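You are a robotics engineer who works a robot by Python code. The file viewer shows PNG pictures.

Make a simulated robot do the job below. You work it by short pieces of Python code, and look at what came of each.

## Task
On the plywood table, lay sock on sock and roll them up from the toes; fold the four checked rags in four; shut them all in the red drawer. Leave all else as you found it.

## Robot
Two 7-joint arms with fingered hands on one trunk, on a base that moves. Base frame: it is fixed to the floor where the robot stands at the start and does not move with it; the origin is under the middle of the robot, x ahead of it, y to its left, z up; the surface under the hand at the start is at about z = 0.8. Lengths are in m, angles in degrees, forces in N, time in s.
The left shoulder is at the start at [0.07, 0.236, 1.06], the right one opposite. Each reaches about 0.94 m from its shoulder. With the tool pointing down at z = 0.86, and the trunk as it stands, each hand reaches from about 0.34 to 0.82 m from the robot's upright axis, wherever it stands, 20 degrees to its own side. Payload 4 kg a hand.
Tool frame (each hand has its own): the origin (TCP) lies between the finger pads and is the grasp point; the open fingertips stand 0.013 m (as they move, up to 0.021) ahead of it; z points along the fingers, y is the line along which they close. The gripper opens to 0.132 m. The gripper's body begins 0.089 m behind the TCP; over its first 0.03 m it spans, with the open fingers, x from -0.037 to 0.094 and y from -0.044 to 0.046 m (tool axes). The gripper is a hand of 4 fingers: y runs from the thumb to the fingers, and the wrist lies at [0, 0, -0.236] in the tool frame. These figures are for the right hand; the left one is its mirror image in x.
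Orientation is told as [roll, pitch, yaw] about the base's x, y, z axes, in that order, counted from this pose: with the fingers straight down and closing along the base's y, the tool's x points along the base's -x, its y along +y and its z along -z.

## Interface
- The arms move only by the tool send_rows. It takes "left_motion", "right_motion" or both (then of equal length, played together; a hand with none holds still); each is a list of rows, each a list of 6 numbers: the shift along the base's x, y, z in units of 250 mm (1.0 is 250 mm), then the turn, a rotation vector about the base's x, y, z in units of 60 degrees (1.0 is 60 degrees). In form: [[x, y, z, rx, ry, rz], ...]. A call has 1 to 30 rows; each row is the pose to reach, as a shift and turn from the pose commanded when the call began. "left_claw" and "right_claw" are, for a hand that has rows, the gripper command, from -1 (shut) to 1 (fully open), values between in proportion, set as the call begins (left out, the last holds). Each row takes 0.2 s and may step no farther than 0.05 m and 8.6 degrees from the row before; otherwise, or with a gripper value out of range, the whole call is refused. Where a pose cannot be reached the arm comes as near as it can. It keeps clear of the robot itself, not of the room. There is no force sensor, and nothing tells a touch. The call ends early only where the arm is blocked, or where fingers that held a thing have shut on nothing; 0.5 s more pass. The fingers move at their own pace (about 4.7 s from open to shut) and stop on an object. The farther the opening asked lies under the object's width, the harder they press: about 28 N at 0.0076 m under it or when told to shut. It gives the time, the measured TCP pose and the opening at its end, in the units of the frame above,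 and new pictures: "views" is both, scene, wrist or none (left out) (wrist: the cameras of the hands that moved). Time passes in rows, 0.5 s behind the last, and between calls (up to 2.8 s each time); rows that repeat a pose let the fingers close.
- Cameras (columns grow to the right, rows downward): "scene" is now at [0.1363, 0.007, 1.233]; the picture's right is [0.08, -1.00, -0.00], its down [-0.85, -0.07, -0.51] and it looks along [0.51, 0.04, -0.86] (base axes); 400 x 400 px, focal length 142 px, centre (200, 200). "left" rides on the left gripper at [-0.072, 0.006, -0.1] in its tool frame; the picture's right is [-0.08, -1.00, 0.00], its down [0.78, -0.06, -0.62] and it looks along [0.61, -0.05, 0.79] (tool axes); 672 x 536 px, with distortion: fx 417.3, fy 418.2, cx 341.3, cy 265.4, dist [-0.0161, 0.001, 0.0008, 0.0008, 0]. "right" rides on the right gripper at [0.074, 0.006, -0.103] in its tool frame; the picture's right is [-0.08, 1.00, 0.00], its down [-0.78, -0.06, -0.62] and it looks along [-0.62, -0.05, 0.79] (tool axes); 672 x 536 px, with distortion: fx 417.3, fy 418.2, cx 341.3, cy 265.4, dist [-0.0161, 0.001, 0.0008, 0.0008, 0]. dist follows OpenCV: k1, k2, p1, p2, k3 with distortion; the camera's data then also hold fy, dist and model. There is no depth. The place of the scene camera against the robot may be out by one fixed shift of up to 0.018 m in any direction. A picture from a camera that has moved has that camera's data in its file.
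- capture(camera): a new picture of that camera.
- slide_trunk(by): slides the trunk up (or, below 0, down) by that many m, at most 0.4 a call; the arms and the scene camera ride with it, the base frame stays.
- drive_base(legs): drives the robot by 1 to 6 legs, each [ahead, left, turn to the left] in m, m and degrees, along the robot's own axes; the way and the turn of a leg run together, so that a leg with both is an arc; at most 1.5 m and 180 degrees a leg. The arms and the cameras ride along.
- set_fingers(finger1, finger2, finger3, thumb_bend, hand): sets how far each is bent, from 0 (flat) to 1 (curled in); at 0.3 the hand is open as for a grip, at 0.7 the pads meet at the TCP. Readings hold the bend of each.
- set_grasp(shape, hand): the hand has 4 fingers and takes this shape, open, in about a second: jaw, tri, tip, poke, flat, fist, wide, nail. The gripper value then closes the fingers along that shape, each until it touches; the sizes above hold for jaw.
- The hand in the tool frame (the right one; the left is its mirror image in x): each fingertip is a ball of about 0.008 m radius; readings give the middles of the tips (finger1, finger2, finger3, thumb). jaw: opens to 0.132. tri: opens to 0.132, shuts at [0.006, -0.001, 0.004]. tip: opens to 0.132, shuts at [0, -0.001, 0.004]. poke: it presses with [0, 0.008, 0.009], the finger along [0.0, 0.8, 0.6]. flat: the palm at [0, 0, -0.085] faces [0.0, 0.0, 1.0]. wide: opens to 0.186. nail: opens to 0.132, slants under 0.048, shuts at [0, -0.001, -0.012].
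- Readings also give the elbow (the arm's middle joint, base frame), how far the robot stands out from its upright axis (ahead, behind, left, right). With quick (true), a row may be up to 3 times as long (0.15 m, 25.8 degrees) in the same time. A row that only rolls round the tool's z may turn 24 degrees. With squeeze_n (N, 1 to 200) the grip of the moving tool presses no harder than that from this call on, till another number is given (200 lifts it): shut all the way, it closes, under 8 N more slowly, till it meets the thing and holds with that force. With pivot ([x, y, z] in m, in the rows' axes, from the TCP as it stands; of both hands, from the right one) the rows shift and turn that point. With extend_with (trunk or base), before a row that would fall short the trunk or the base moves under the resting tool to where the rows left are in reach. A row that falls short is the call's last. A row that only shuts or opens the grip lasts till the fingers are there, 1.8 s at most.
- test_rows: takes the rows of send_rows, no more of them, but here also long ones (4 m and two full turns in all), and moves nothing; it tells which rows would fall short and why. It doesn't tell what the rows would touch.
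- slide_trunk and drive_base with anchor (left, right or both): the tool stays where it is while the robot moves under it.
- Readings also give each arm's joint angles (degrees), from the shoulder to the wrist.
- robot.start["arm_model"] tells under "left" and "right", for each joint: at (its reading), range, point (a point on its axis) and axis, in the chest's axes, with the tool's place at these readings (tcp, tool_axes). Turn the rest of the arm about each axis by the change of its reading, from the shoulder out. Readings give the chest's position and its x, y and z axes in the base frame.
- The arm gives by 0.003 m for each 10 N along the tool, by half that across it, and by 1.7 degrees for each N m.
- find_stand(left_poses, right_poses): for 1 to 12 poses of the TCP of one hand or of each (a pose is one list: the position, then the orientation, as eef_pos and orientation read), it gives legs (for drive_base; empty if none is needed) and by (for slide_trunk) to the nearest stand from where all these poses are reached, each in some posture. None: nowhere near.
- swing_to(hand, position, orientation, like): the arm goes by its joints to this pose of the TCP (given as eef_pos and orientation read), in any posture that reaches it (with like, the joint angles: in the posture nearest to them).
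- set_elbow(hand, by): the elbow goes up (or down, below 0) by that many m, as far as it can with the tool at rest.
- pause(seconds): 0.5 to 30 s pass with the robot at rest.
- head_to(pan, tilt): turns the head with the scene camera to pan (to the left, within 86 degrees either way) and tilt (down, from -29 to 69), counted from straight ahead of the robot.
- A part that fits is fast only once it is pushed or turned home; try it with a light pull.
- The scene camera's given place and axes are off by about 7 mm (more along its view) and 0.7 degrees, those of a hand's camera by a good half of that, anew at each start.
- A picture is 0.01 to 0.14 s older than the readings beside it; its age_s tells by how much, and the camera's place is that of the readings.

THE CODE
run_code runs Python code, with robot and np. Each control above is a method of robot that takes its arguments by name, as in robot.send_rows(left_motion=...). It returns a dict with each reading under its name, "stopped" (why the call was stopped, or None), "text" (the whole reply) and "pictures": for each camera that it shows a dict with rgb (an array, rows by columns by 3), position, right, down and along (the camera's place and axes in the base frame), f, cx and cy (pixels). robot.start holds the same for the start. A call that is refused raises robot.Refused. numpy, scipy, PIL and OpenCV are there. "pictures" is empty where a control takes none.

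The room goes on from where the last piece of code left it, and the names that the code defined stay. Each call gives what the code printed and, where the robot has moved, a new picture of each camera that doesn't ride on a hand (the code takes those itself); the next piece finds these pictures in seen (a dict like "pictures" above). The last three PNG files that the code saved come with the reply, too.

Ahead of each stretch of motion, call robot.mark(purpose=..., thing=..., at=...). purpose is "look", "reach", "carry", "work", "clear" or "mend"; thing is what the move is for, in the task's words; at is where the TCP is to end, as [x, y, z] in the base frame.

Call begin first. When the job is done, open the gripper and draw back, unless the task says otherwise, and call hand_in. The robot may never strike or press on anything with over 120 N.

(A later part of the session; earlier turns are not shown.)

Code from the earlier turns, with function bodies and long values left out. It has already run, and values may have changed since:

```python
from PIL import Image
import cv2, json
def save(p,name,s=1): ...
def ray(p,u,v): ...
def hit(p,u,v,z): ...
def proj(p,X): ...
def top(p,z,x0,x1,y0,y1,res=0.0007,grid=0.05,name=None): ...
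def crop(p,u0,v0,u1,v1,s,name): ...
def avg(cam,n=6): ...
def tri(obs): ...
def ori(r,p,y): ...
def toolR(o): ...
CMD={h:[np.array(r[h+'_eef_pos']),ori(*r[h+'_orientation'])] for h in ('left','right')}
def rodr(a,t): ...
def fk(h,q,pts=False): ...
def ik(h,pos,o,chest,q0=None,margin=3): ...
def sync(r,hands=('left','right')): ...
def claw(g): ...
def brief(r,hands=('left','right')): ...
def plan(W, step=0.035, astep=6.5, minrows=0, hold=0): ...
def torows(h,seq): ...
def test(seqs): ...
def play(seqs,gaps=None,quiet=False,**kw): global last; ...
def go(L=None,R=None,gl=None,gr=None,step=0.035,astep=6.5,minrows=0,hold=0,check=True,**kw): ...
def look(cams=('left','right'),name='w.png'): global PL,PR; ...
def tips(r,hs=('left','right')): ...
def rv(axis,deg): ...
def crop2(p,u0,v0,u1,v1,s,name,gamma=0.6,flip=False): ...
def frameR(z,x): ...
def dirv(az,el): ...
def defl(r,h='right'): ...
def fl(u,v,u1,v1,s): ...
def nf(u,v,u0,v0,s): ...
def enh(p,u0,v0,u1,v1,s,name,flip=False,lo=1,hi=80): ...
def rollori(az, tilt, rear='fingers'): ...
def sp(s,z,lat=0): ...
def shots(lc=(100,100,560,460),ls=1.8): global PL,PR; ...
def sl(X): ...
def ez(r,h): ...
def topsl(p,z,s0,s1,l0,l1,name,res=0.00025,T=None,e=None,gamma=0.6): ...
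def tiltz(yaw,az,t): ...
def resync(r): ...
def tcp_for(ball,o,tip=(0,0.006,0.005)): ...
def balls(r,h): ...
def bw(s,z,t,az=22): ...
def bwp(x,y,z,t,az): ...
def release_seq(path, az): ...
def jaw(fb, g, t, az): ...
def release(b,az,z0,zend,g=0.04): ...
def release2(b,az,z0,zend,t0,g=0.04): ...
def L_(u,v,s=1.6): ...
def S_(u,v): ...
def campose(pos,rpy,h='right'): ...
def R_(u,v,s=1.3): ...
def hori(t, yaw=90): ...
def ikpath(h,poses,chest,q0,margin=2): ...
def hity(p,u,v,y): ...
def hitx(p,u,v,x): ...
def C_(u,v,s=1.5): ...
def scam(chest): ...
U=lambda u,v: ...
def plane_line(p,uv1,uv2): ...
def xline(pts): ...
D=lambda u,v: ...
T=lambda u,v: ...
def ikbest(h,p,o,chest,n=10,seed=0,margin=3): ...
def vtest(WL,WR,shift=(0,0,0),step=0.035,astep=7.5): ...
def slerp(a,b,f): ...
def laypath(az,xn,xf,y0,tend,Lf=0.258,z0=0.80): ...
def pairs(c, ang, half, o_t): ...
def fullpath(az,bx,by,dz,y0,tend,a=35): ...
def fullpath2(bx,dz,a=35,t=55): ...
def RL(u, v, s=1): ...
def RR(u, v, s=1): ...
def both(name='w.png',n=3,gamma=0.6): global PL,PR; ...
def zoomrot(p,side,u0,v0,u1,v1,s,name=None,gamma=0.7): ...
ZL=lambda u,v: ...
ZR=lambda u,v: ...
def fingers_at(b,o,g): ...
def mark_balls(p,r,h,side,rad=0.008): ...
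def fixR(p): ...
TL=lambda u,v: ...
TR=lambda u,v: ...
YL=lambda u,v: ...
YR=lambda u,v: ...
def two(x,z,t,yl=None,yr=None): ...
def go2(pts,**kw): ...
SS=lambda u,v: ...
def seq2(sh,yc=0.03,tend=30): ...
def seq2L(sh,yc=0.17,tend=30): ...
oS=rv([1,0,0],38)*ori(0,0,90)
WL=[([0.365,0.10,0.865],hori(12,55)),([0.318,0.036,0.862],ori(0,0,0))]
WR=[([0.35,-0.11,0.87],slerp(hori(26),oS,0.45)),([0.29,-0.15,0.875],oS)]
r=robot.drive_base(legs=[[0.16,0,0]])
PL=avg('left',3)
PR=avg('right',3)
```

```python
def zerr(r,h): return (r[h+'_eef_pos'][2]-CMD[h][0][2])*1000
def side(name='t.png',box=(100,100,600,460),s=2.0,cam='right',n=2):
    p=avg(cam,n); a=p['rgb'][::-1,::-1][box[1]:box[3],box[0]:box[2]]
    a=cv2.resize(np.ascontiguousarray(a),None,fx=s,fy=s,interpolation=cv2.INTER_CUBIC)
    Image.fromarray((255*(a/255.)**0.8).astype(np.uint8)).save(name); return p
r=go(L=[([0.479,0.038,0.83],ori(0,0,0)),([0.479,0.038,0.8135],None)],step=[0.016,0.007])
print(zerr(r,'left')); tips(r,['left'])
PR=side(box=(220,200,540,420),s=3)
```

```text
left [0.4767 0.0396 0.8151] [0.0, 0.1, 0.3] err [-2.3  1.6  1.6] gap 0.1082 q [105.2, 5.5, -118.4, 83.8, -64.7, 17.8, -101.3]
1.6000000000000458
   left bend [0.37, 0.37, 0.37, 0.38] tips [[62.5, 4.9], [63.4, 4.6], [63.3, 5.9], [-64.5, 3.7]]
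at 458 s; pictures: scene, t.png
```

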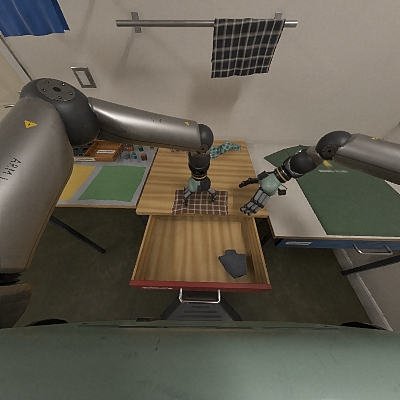

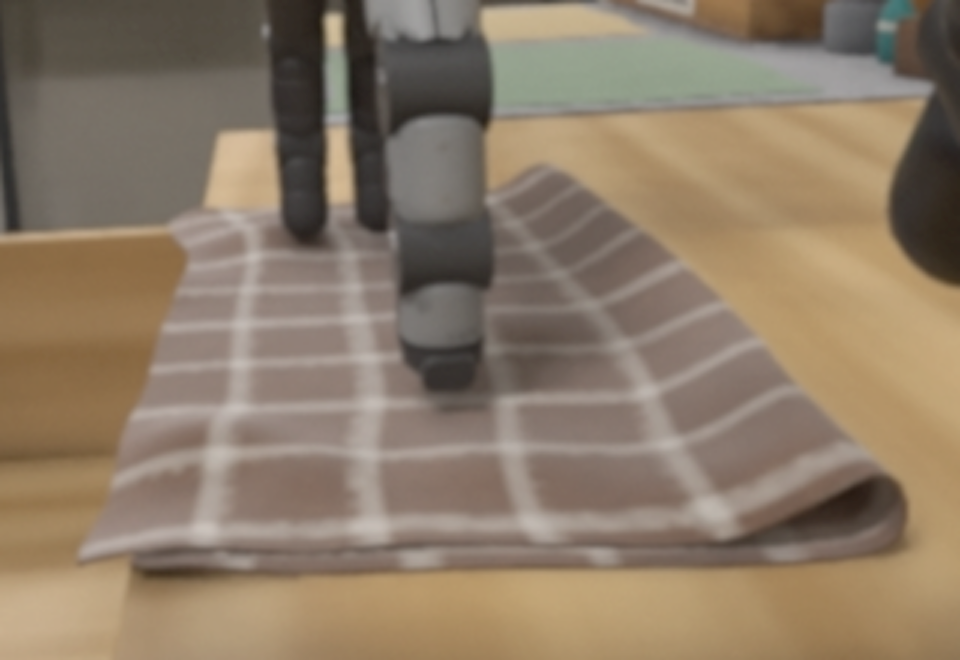

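```python
def touch(h,zs,o=None,thr=2.6):
    for z in zs:
        p=CMD[h][0].copy(); p[2]=z
        r=play({h:[(p,CMD[h][1] if o is None else o)]},quiet=True)
        e_=zerr(r,h); print('z',z,'meas',r[h+'_eef_pos'][2],'err %.1f'%e_,r[h+'_orientation'],r[h+'_finger_gap'])
        if e_>thr: break
    return r
r=touch('left',[0.811,0.8095,0.808],ori(0.5,0,0))
tips(r,['left'])
PR=side(box=(220,200,540,420),s=3)
```

```text
z 0.811 meas 0.8131 err 2.1 [0.6, 0.2, -0.2] 0.1082
z 0.8095 meas 0.8119 err 2.4 [0.6, 0.1, -0.2] 0.1082
z 0.808 meas 0.8102 err 2.2 [0.6, 0.1, -0.2] 0.1082
   left bend [0.37, 0.37, 0.37, 0.38] tips [[62.5, 4.9], [63.4, 4.6], [63.3, 5.9], [-63.9, 2.8]]
at 460 s; pictures: scene, t.png
```

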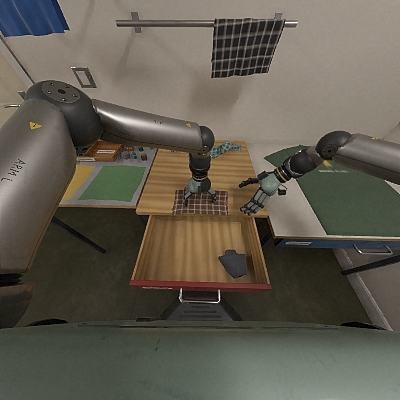

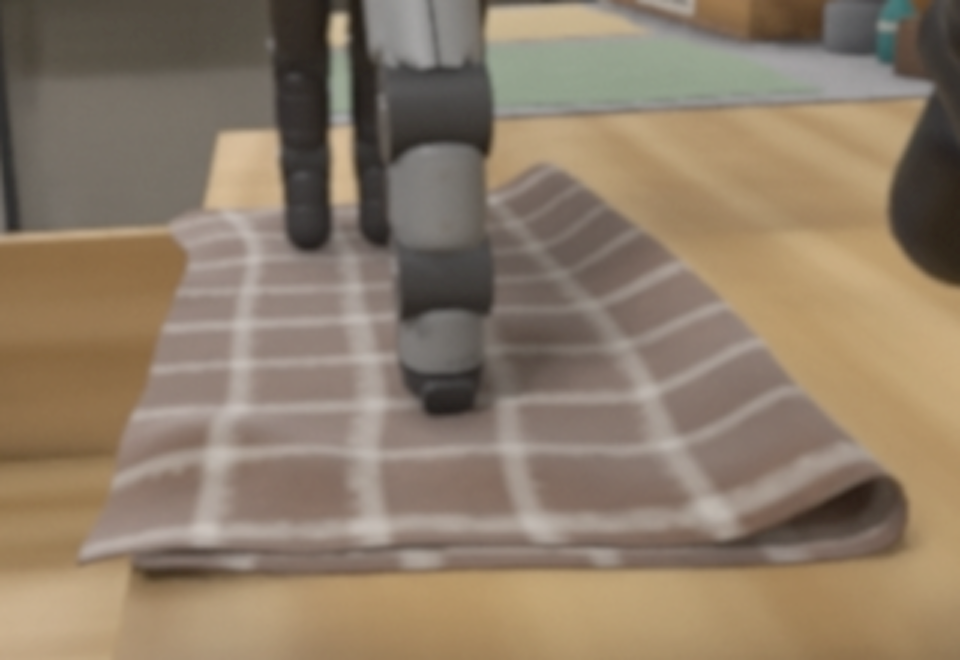

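```python
r=touch('left',[0.8068,0.8056],thr=2.9)
tips(r,['left'])
PR=side(box=(220,200,540,420),s=3)
```

```text
z 0.8068 meas 0.8101 err 3.3 [0.6, 0.1, -0.2] 0.1082
   left bend [0.37, 0.37, 0.37, 0.38] tips [[62.5, 4.9], [63.4, 4.6], [63.3, 5.9], [-63.9, 2.8]]
at 460 s; pictures: scene, t.png
```

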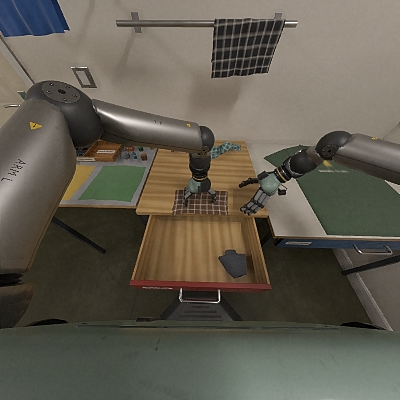

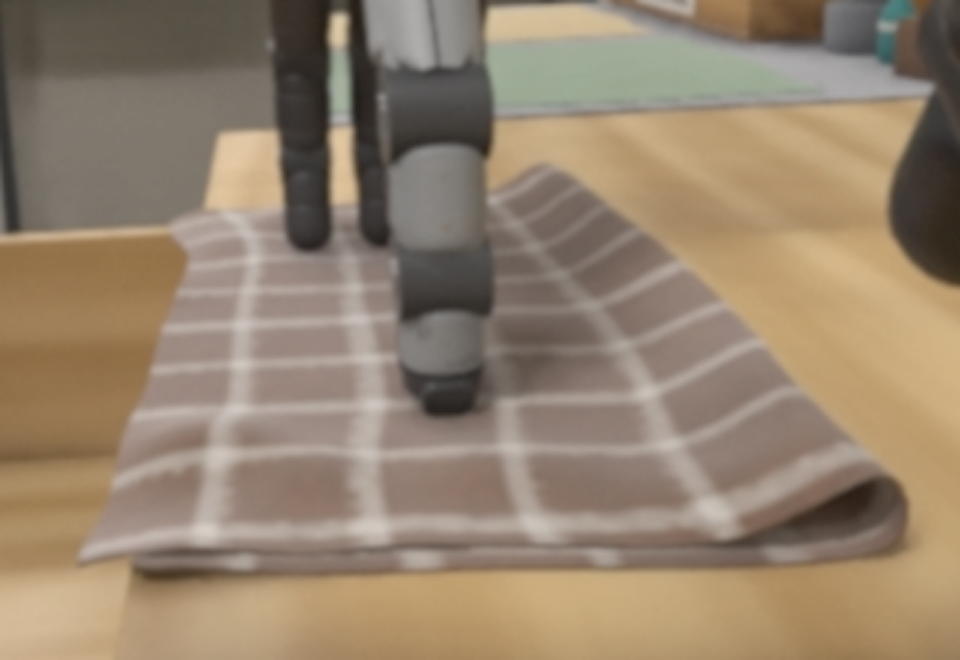

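```python
robot.mark(purpose='work',thing='brown checked rag: turn it a quarter on the table',at=[0.517,0.165,0.807])
zT=0.807
def oT(yaw): return rv([0,0,1],yaw)*ori(0.5,0,0)
r=go(L=[([0.495,0.05,zT],oT(8)),([0.515,0.072,zT],oT(25))],step=0.009,astep=4)
print(zerr(r,'left'))
PR=side(box=(150,200,600,450),s=2.2)
ps=avg('scene',4); crop2(ps,150,165,250,230,9,'s.png',gamma=0.6)
```

```text
left [0.5126 0.0732 0.8099] [0.6, -0.1, 25.0] err [-2.4  1.2  2.9] gap 0.1101 q [102.2, 7.5, -117.2, 76.0, -68.3, 17.6, -86.1]
2.8999999999999027
at 462 s; pictures: scene, t.png, s.png
```

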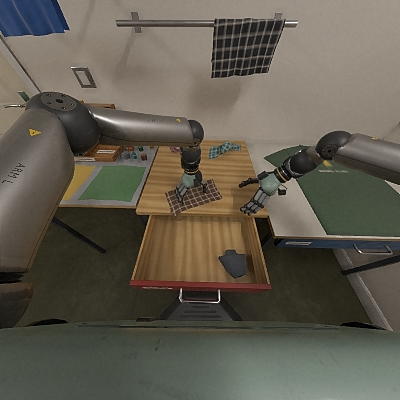

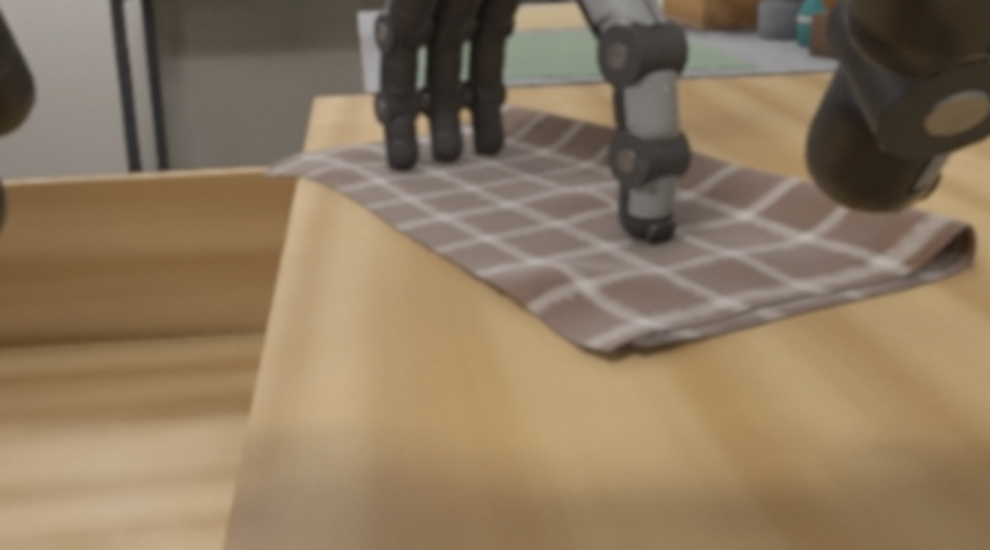

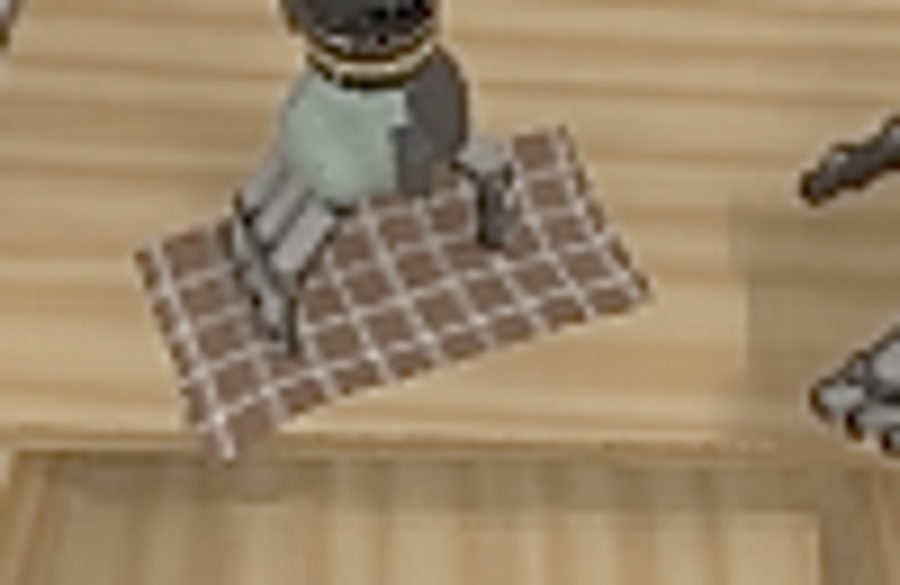

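```python
r=go(L=[([0.531,0.115,zT],oT(52)),([0.523,0.152,zT],oT(78)),([0.512,0.168,zT],oT(90))],step=0.011,astep=5)
print(zerr(r,'left'))
PR=side(box=(150,170,600,420),s=2.2)
ps=avg('scene',4); crop2(ps,130,165,230,230,9,'s.png',gamma=0.6)
PL=avg('left',2); Image.fromarray((255*(np.rot90(PL['rgb'],1)/255.)**0.6).astype(np.uint8)).save('w.png')
```

```text
left [0.5094 0.1695 0.8097] [0.7, -0.3, 90.2] err [-2.6  1.5  2.7] gap 0.1093 q [101.1, 22.0, -114.3, 83.3, -71.6, 12.9, -28.8]
2.6999999999999247
at 465 s; pictures: scene, t.png, s.png, w.png
```

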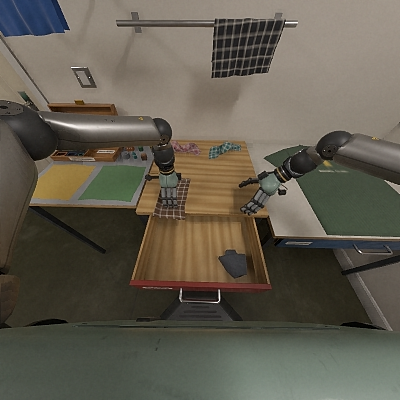

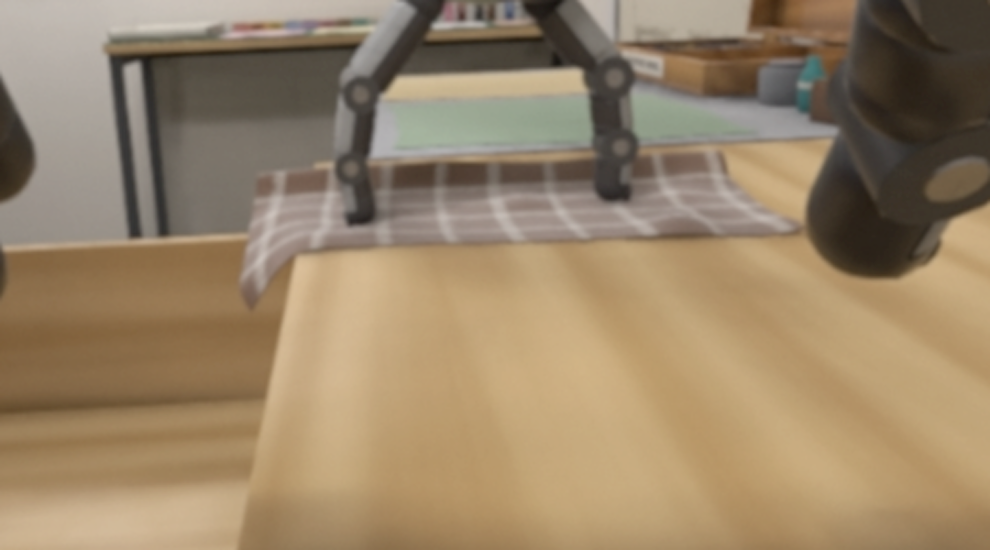

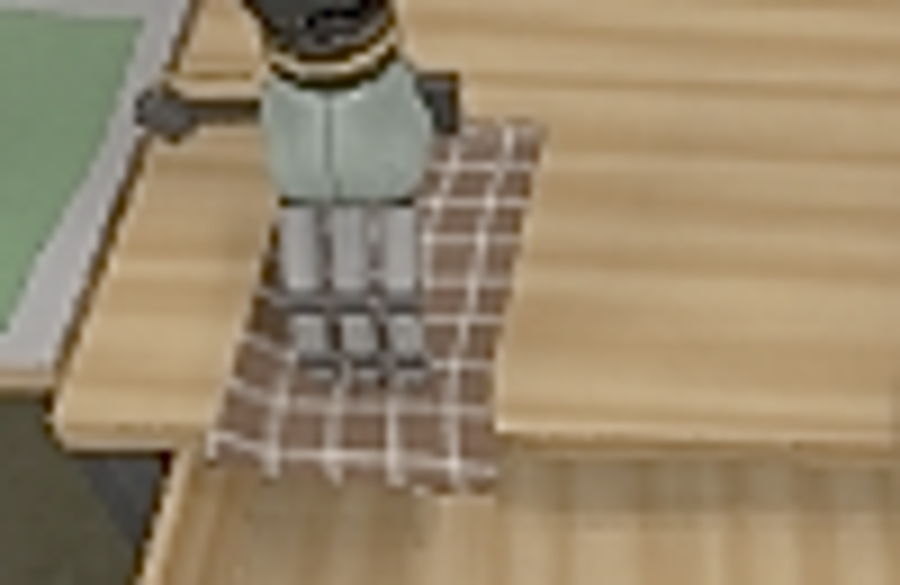

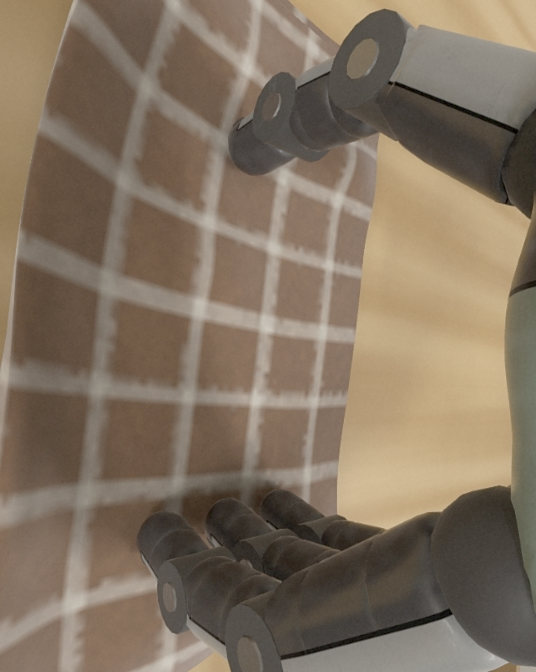

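```python
yc=0.168
robot.mark(purpose='reach',thing='brown checked rag: short edge',at=[0.415,yc,0.80])
W=[([0.508,yc,0.825],hori(0)),([0.43,yc,0.852],hori(24)),fingers_at([0.36,yc,0.795],hori(50),0.05),fingers_at([0.378,yc,0.766],hori(55),0.045),fingers_at([0.400,yc,0.772],hori(55),0.045)]
r=go(L=W,gl=0.045,step=[0.012,0.02,0.02,0.014,0.009],astep=6)
print(balls(r,'left'))
PR=side(box=(150,170,600,420),s=2.2)
PL=avg('left',2); Image.fromarray((255*(np.rot90(PL['rgb'],1)/255.)**0.6).astype(np.uint8)).save('w.png')
```

```text
left hand would fall short: row 11, 12, 13, 14, 15 (row 11: joint 3, 5 at its end (1 is at the shoulder); short by 0.011 m and 2.0 degrees; another posture of the arm reaches the last pose; with extend_with the robot looks for a place from which the rows are in reach)
Traceback (most recent call last):
  File "code191", line 4, in <module>
    r=go(L=W,gl=0.045,step=[0.012,0.02,0.02,0.014,0.009],astep=6)
  File "code7", line 60, in go
    if 'would fall short' in t: print(t); raise RuntimeError('unreachable')
                                          ^^^^^^^^^^^^^^^^^^^^^^^^^^^^^^^^^
RuntimeError: unreachable
at 465 s; pictures: scene
```

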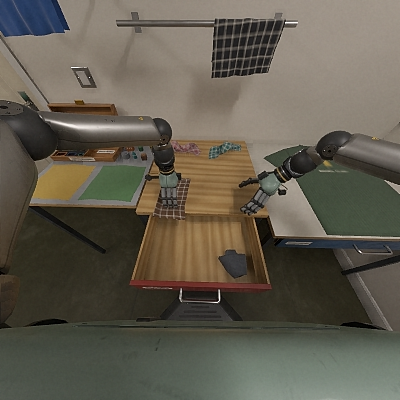

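```python
def Wpin(t,x0=0.37):
    return [([0.508,yc,0.825],hori(0)),([0.43,yc,0.852],hori(t*0.45)),fingers_at([x0,yc,0.80],hori(t*0.85),0.05),fingers_at([0.382,yc,0.769],hori(t),0.04),fingers_at([0.400,yc,0.772],hori(t),0.04)]
for t in (52,48,45,42,38):
    W=Wpin(t)+[fingers_at([0.402,yc,0.798],hori(t),0.002),([0.39,yc,0.87],hori(t*0.6)),([0.38,yc,0.92],hori(10)),([0.45,yc,0.90],hori(-10)),([0.52,yc,0.83],hori(-27))]
    print(t,vtest(W,None,step=0.025,astep=7))
```

```text
52 (23, 'left hand would fall short: row 23 (row 23: joint 3, 5 at its end (1 is at the shoulder); short by 0.02 m and 3.0 degrees; the last pose is in reach with the trunk moved by 0.1 m; with extend_with the robot looks for a place from which the rows are in reach)')
48 (22, 'left hand would fall short: row 22 (row 22: joint 3, 5 at its end (1 is at the shoulder); short by 0.02 m and 3.0 degrees; the last pose is in reach with the trunk moved by 0.1 m; with extend_with the robot looks for a place from which the rows are in reach)')
45 (22, 'left hand would fall short: row 22 (row 22: joint 3, 5 at its end (1 is at the shoulder); short by 0.02 m and 3.0 degrees; the last pose is in reach with the trunk moved by 0.1 m; with extend_with the robot looks for a place from which the rows are in reach)')
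42 (21, 'left hand would fall short: row 21 (row 21: joint 3, 5 at its end (1 is at the shoulder); short by 0.02 m and 3.0 degrees; the last pose is in reach with the trunk moved by 0.1 m; with extend_with the robot looks for a place from which the rows are in reach)')
38 (21, 'left hand would fall short: row 21 (row 21: joint 3, 5 at its end (1 is at the shoulder); short by 0.02 m and 3.0 degrees; the last pose is in reach with the trunk moved by 0.1 m; with extend_with the robot looks for a place from which the rows are in reach)')
at 465 s; pictures: scene
```

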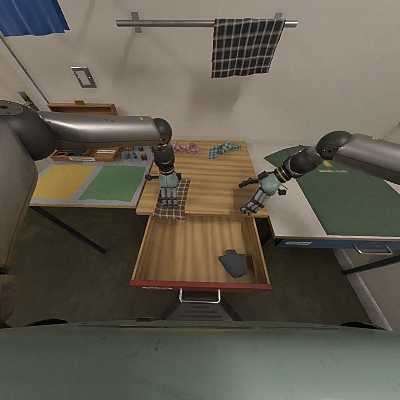

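```python
r=go(L=Wpin(50),gl=0.04,step=[0.012,0.018,0.018,0.013,0.009],astep=6)
print(balls(r,'left'))
PR=side(box=(150,170,600,420),s=2.2)
PL=avg('left',2); Image.fromarray((255*(np.rot90(PL['rgb'],1)/255.)**0.6).astype(np.uint8)).save('w.png')
```

```text
left [0.4125 0.17   0.7987] [-50.0, -0.2, 90.2] err [-1.7  2.   2. ] gap 0.0406 q [108.3, -2.0, -146.0, 133.6, -74.4, -59.2, 53.8]
[[0.3978 0.1927 0.7739]
 [0.3981 0.1702 0.7739]
 [0.3985 0.147  0.7743]
 [0.4342 0.1696 0.8205]]
at 469 s; pictures: scene, t.png, w.png
```

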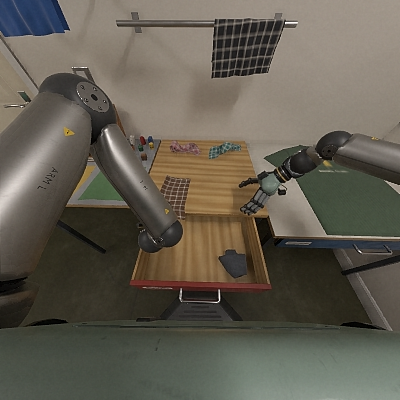

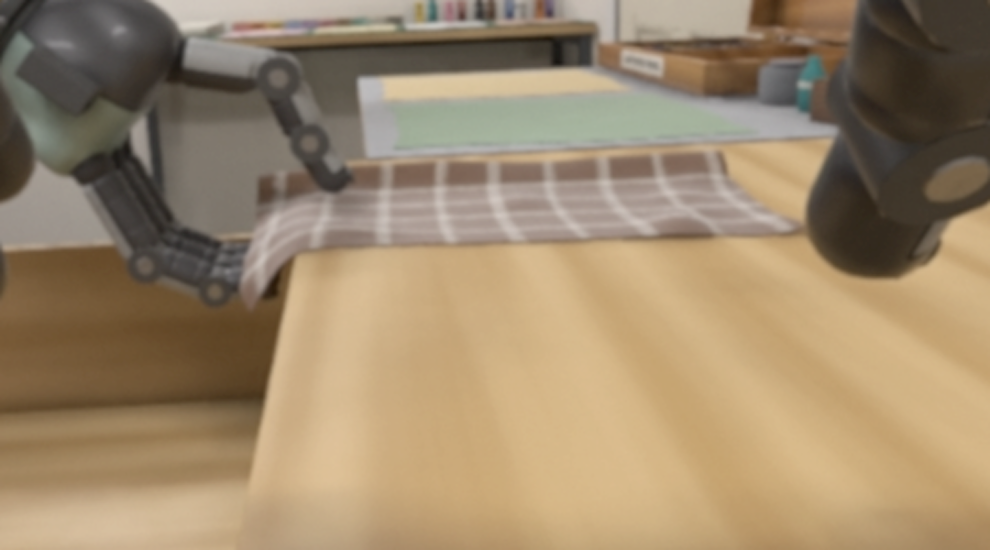

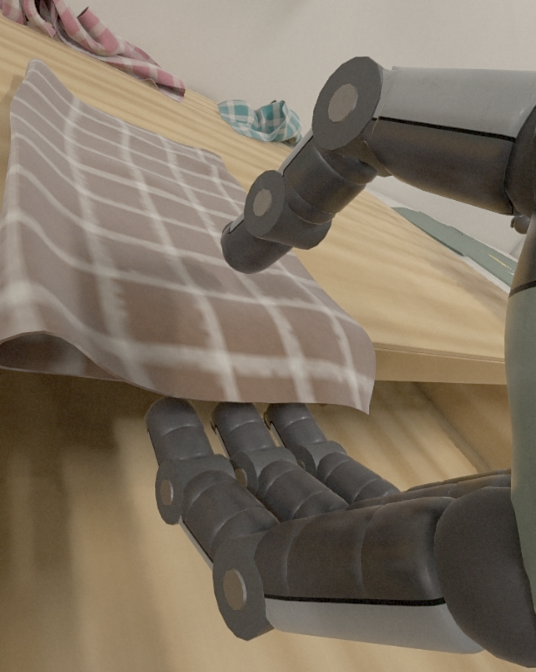

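```python
robot.mark(purpose='work',thing='brown checked rag: second fold',at=[0.52,yc,0.83])
gs=[0.039,0.034,0.028,0.022,0.017,0.011,0.006,0.002,0.002]
zs=[0.777,0.782,0.786,0.789,0.792,0.794,0.796,0.797,0.797]
seq=[fingers_at([0.402,yc,z],hori(50),g) for z,g in zip(zs,gs)]
r=play({'left':seq},{'left':0.0},squeeze_n=8)
tips(r,['left']); print(balls(r,'left'))
PR=side(box=(150,170,600,420),s=2.2)
PL=avg('left',2); Image.fromarray((255*(np.rot90(PL['rgb'],1)/255.)**0.6).astype(np.uint8)).save('w.png')
```

```text
left [0.4022 0.1695 0.8092] [-50.0, -0.1, 90.1] err [-1.8  1.5  2.1] gap 0.0 q [109.1, -4.3, -145.2, 136.2, -79.3, -57.9, 60.9]
   left bend [0.74, 0.68, 0.74, 0.7] tips [[-0.7, 4.3], [8.9, 8.2], [-1.4, 4.8], [-7.1, 4.4]]
[[0.4059 0.193  0.807 ]
 [0.4028 0.1699 0.7971]
 [0.4068 0.1457 0.8071]
 [0.4101 0.1693 0.8118]]
at 472 s; pictures: scene, t.png, w.png
```

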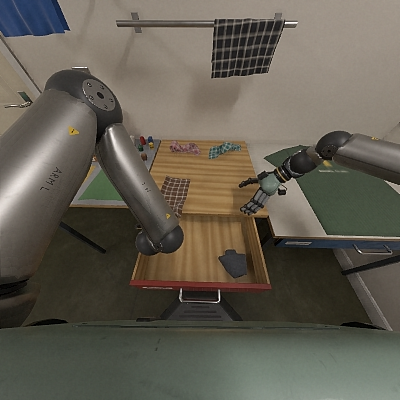

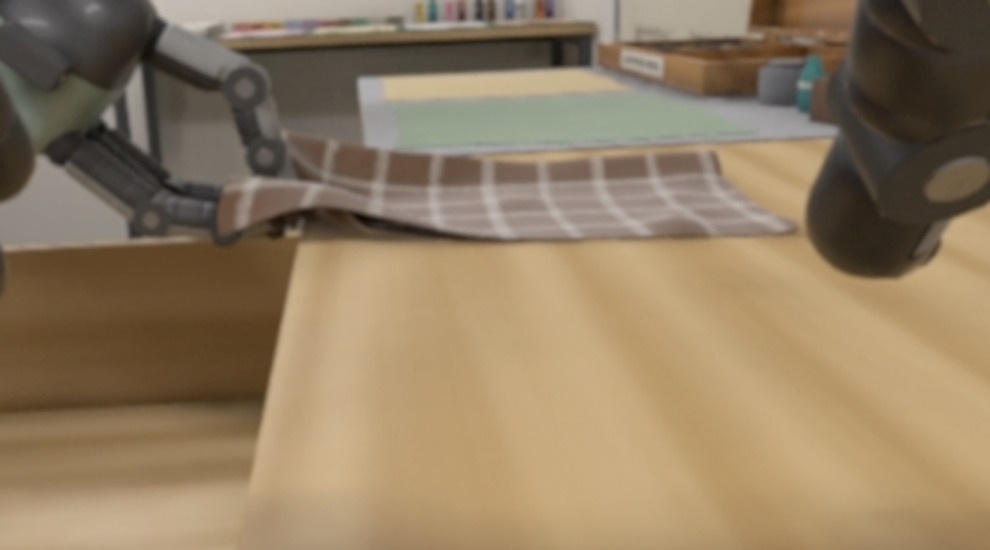

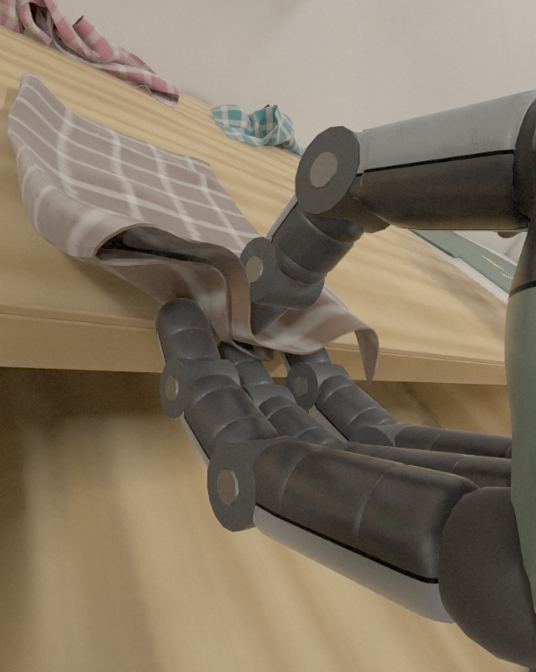

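```python
r=robot.set_fingers(finger1=0.675,finger2=0.74,finger3=0.675,thumb_bend=0.74,hand='left'); last=r
tips(r,['left']); print(r['left_finger_gap'])
PR=side(box=(150,170,600,420),s=2.2)
PL=avg('left',2); Image.fromarray((255*(np.rot90(PL['rgb'],1)/255.)**0.6).astype(np.uint8)).save('w.png')
```

```text
left bend [0.71, 0.67, 0.72, 0.72] tips [[4.1, 4.0], [10.6, 7.6], [5.7, 4.0], [-5.4, 1.2]]
0.0104
at 474 s; pictures: scene, t.png, w.png
```

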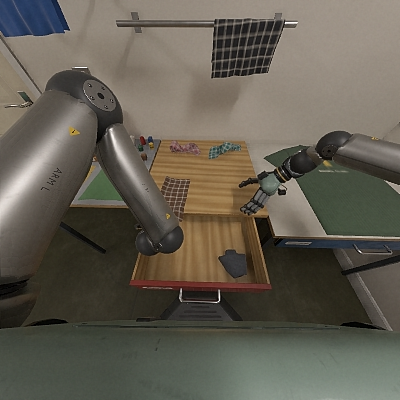

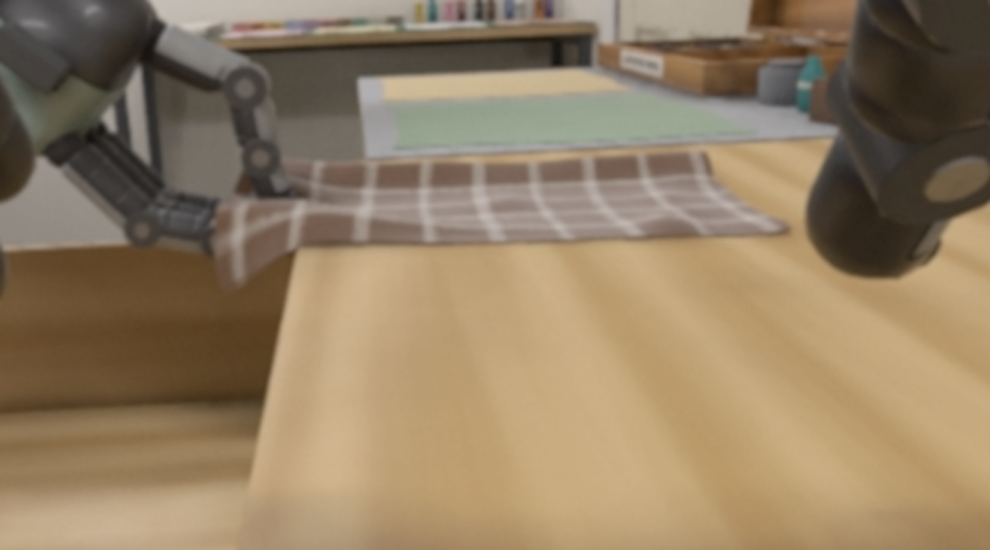

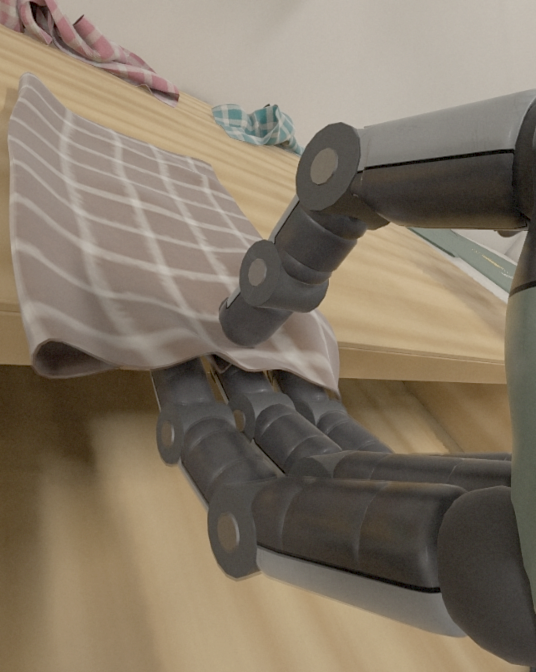

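```python
r=go(L=[([0.398,yc,0.85],hori(35)),([0.392,yc,0.89],hori(15)),([0.392,yc,0.915],hori(0))],step=0.012,astep=5.5)
tips(r,['left'])
PR=side(box=(130,90,580,400),s=2.2)
PL=avg('left',2); Image.fromarray((255*(np.rot90(PL['rgb'],1)/255.)**0.6).astype(np.uint8)).save('w.png')
```

```text
left [0.3897 0.1692 0.9167] [0.2, -0.3, 90.0] err [-2.3  1.2  1.7] gap 0.0142 q [122.4, 30.6, -117.0, 116.8, -69.5, 20.3, -6.8]
   left bend [0.67, 0.67, 0.67, 0.72] tips [[12.9, 5.0], [10.6, 7.6], [12.1, 4.4], [-5.4, 1.2]]
at 478 s; pictures: scene, t.png, w.png
```

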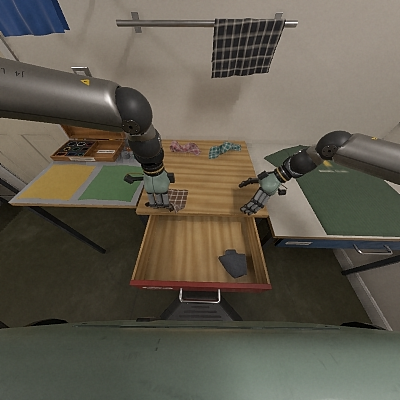

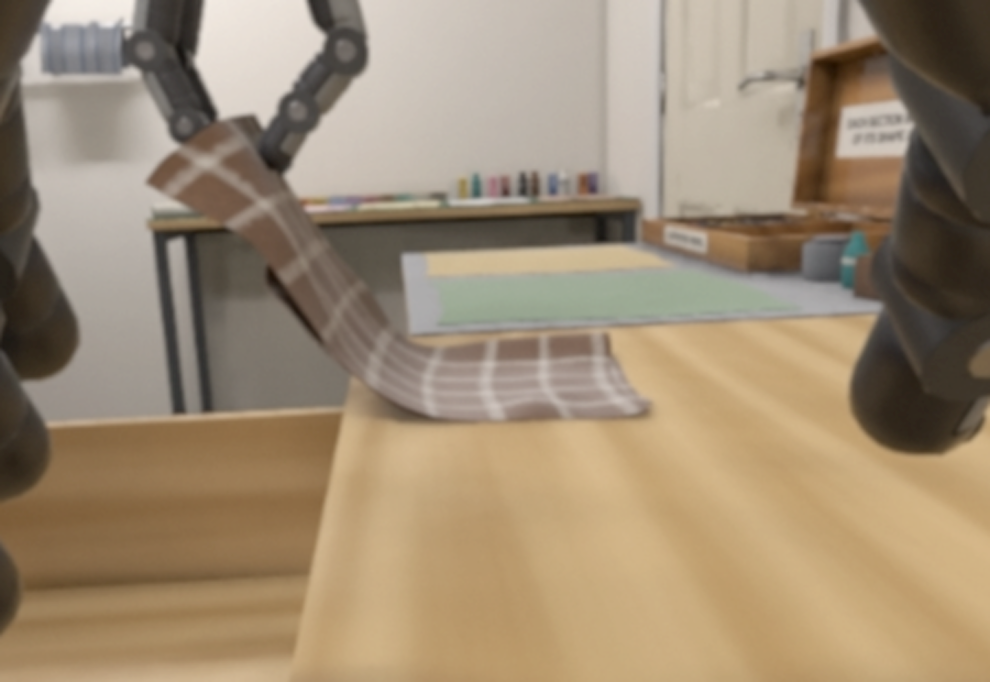

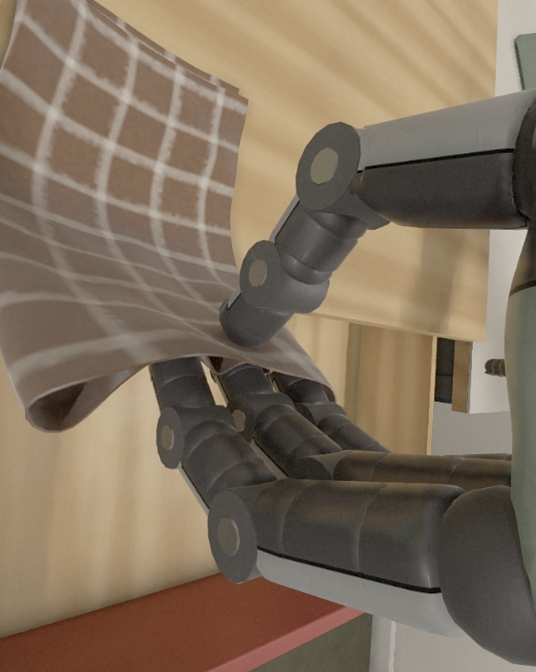

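```python
print(hit(PL,*RL(248,97),0.799),hit(PL,*RL(160,52),0.799),hit(PL,*RL(90,5),0.805),hit(PL,*RL(232,240),0.799))
for t in (15,20,25):
    print(t,vtest([([0.43,yc,0.912],hori(-8)),([0.48,yc,0.89],hori(-t*0.8)),([0.52,yc,0.855],hori(-t)),([0.535,yc,0.825],hori(-t))],None,step=0.012))
```

```text
[0.54465064 0.09851272 0.799     ] [0.54495791 0.15859258 0.799     ] [0.54635072 0.19780109 0.805     ] [0.45046018 0.10324017 0.799     ]
15 (15, 'every row is in reach')
20 (15, 'every row is in reach')
25 (15, 'left hand would fall short: row 11, 12, 13, 14, 15 (row 11: joint 3, 5 at its end (1 is at the shoulder); short by 0.003 m and 0.0 degrees; the last pose is in reach with the trunk moved by 0.05 m; with extend_with the robot looks for a place from which the rows are in reach)')
at 481 s; pictures: scene
```

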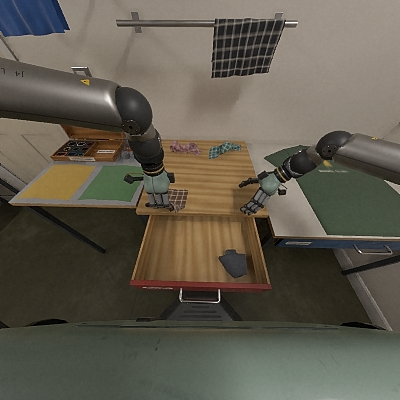

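```python
r=go(L=[([0.415,yc,0.903],hori(-7)),([0.455,yc,0.895],hori(-15)),([0.49,yc,0.878],hori(-20))],step=0.011,astep=5)
PR=side(box=(130,90,580,400),s=2.2)
PL=avg('left',2); Image.fromarray((255*(np.rot90(PL['rgb'],1)/255.)**0.6).astype(np.uint8)).save('w.png')
```

```text
left [0.4881 0.1693 0.8796] [19.9, 0.0, 90.1] err [-1.9  1.3  1.6] gap 0.0142 q [111.6, 7.5, -133.7, 66.6, -75.1, 51.5, -40.4]
at 487 s; pictures: scene, t.png, w.png
```

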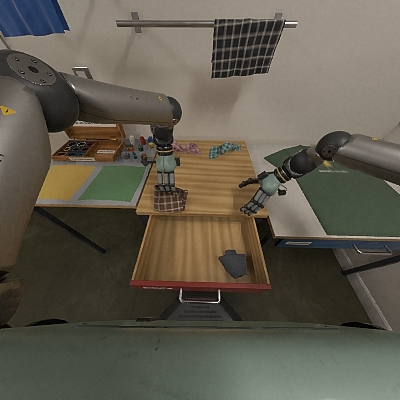

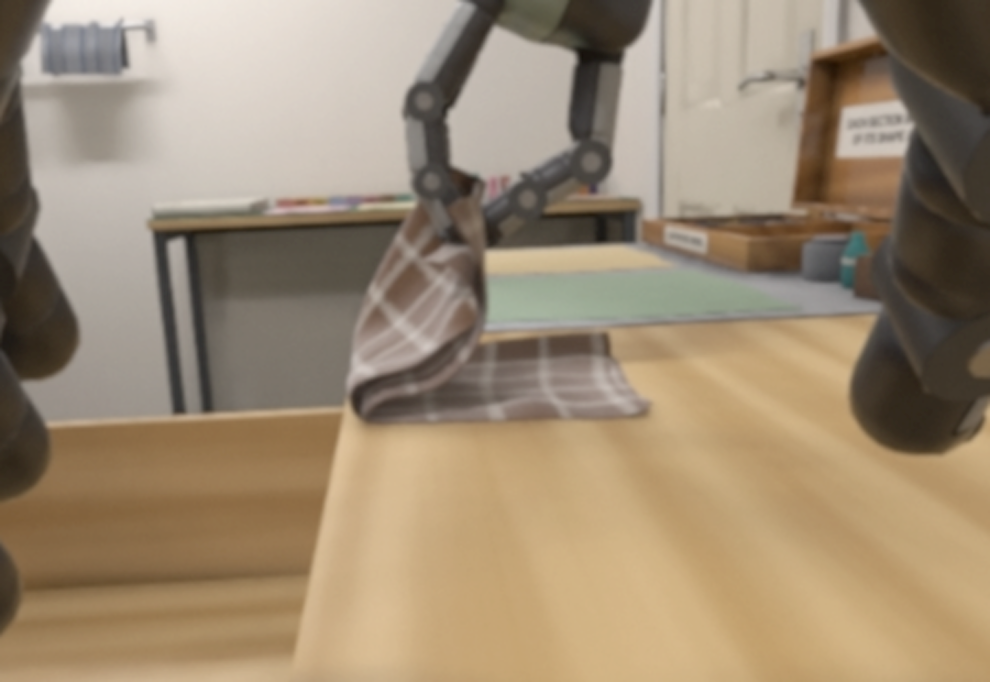

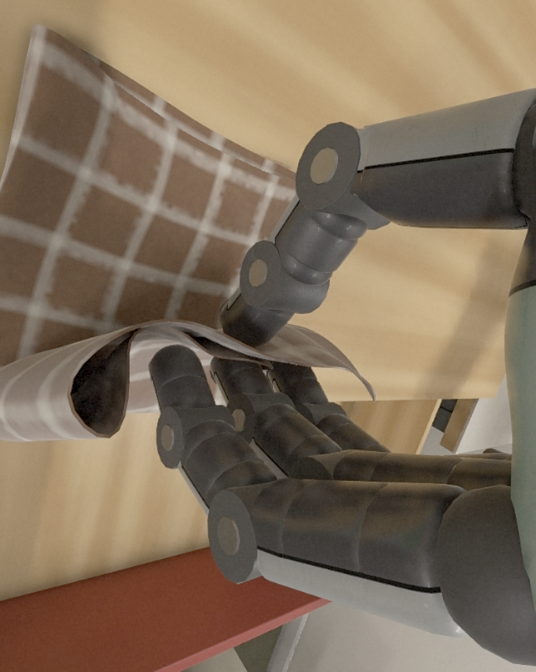

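```python
r=go(L=[([0.515,yc,0.858],hori(-20)),([0.529,yc,0.836],hori(-20))],step=0.01,astep=5)
PR=side(box=(200,130,520,350),s=3)
PL=avg('left',2); Image.fromarray((255*(np.rot90(PL['rgb'],1)/255.)**0.6).astype(np.uint8)).save('w.png')
ps=avg('scene',4); crop2(ps,135,165,215,225,10,'s.png',gamma=0.6)
```

```text
left [0.527  0.1694 0.8381] [19.9, -0.1, 90.1] err [-2.   1.4  2.1] gap 0.0142 q [104.2, -1.6, -144.7, 49.1, -71.6, 60.6, -46.4]
at 490 s; pictures: scene, t.png, w.png, s.png
```

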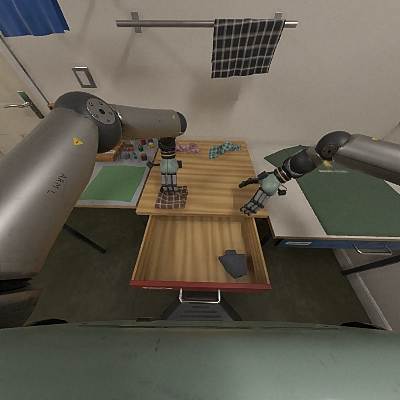

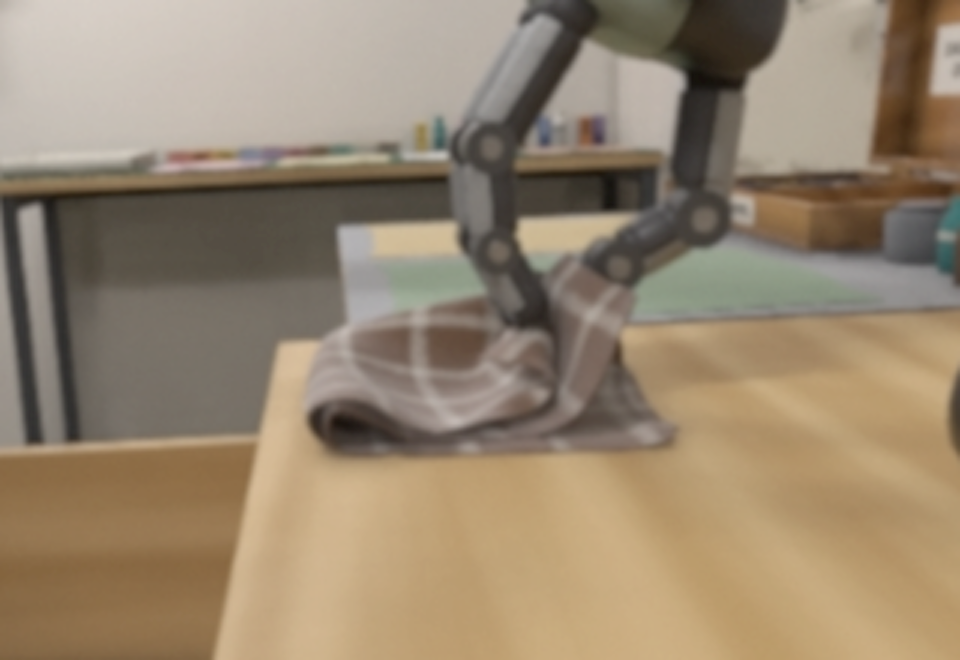

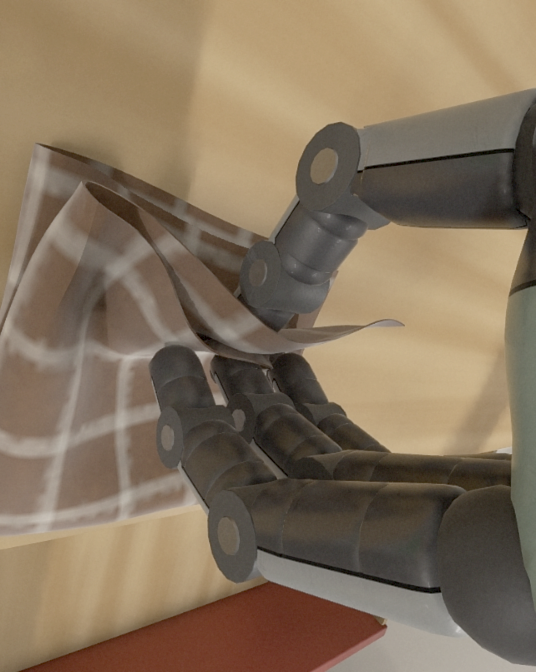

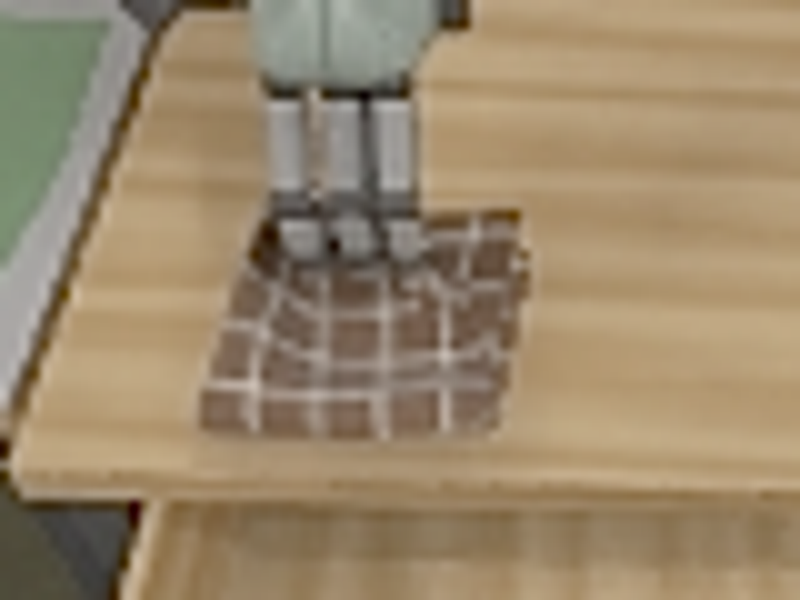

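```python
print('far left',hit(PL,*RL(38,143),0.806),hit(PL,*RL(38,143),0.811),'far mid',hit(PL,*RL(220,222),0.799),'fold',hit(PL,*RL(100,522),0.812),hit(PL,*RL(185,505),0.812))
PRf=fixR(PR)
SD=lambda u,v,box=(200,130),s=3:(671-(box[0]+(u+.5)/s-.5),535-(box[1]+(v+.5)/s-.5))
for nm,uv in [('far corner',(678,432)),('fold apex',(306,415)),('top corner',(636,290)),('table edge',(256,440))]:
    print(nm,hity(PRf,*SD(*uv),0.102))
```

```text
far left [0.56054429 0.22619497 0.806     ] [0.56033112 0.22680597 0.811     ] far mid [0.55352832 0.16607329 0.799     ] fold [0.44166243 0.19178675 0.812     ] [0.44187589 0.15816837 0.812     ]
far corner [0.55082301 0.102      0.80418697]
fold apex [0.43450621 0.102      0.81713369]
top corner [0.53744227 0.102      0.84984577]
table edge [0.41864206 0.102      0.81021364]
at 490 s; pictures: none, as the robot has not moved
```

```python
b0=balls(r,'left')[1]; print(b0)
prof=[(0.521,0.834,-19,0.004),(0.523,0.831,-15,0.008),(0.525,0.828,-10,0.013),(0.527,0.825,-5,0.019),(0.528,0.822,0,0.024),(0.529,0.820,5,0.030),(0.529,0.818,9,0.035),(0.529,0.816,12,0.04),(0.529,0.815,12,0.04)]
seq=[fingers_at([x,yc,z],hori(t),g) for x,z,t,g in prof]
print(test({'left':seq}))
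r=play({'left':seq},{'left':0.04})
print(balls(r,'left'))
PR=side(box=(200,130,520,350),s=3)
PL=avg('left',2); Image.fromarray((255*(np.rot90(PL['rgb'],1)/255.)**0.6).astype(np.uint8)).save('w.png')
```

```text
[0.5144 0.169  0.8346]
every row is in reach
left [0.553  0.169  0.8273] [-11.9, -0.3, 89.9] err [-2.3  1.   1.6] gap 0.0403 q [108.9, 21.3, -124.5, 89.2, -58.3, 6.7, -22.4]
[[0.5264 0.1916 0.8163]
 [0.526  0.1695 0.8165]
 [0.5279 0.1462 0.8167]
 [0.5829 0.1693 0.8288]]
at 493 s; pictures: scene, t.png, w.png
```

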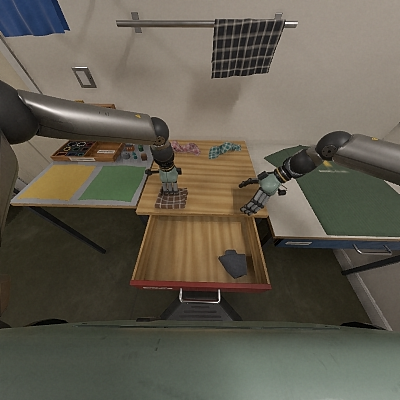

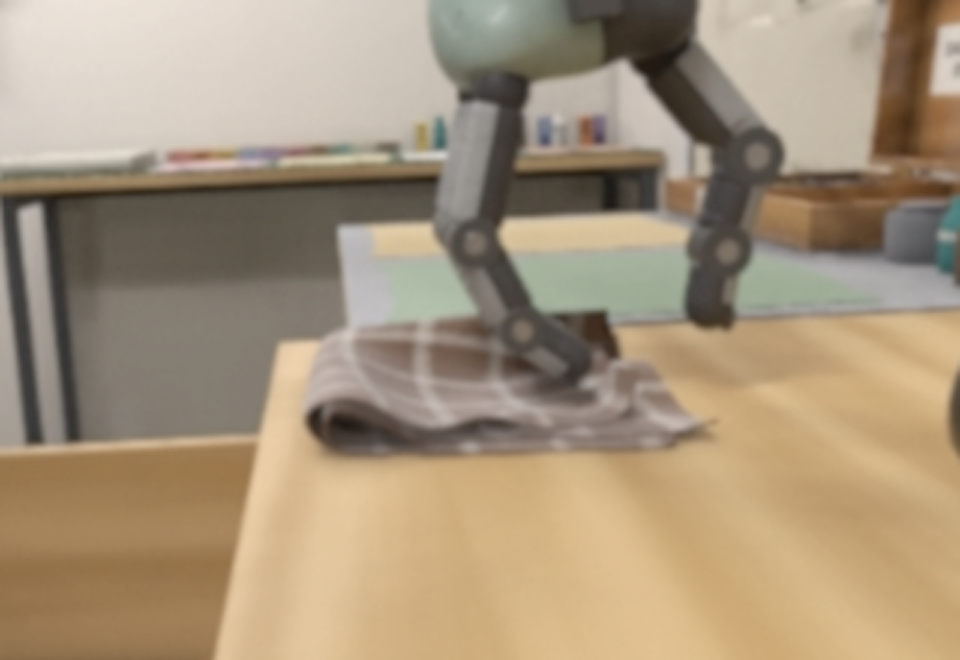

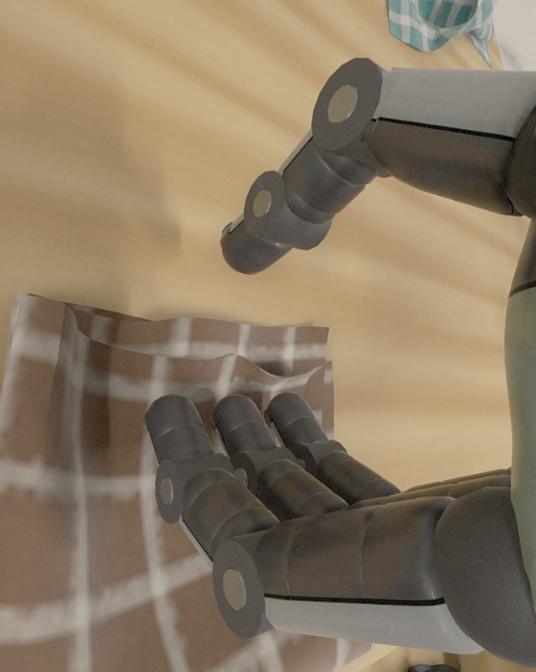

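```python
robot.mark(purpose='carry',thing='folded brown rag to the table edge',at=[0.507,yc,0.816])
z0=CMD['left'][0][2]
r=touch('left',[z0-0.006,z0-0.0085,z0-0.0098,z0-0.011],thr=2.7)
print(balls(r,'left'))
PR=side(box=(200,130,520,350),s=3)
```

```text
z 0.8197122653465663 meas 0.8216 err 1.9 [-11.8, -0.3, 89.9] 0.0403
z 0.8172122653465663 meas 0.8188 err 1.6 [-11.8, -0.3, 89.9] 0.0403
z 0.8159122653465662 meas 0.8182 err 2.3 [-11.8, -0.3, 89.9] 0.0403
z 0.8147122653465663 meas 0.8174 err 2.7 [-11.8, -0.3, 89.9] 0.0403
[[0.527  0.1924 0.8076]
 [0.5258 0.1697 0.8067]
 [0.5277 0.1464 0.8068]
 [0.5827 0.1695 0.8189]]
at 495 s; pictures: scene, t.png
```

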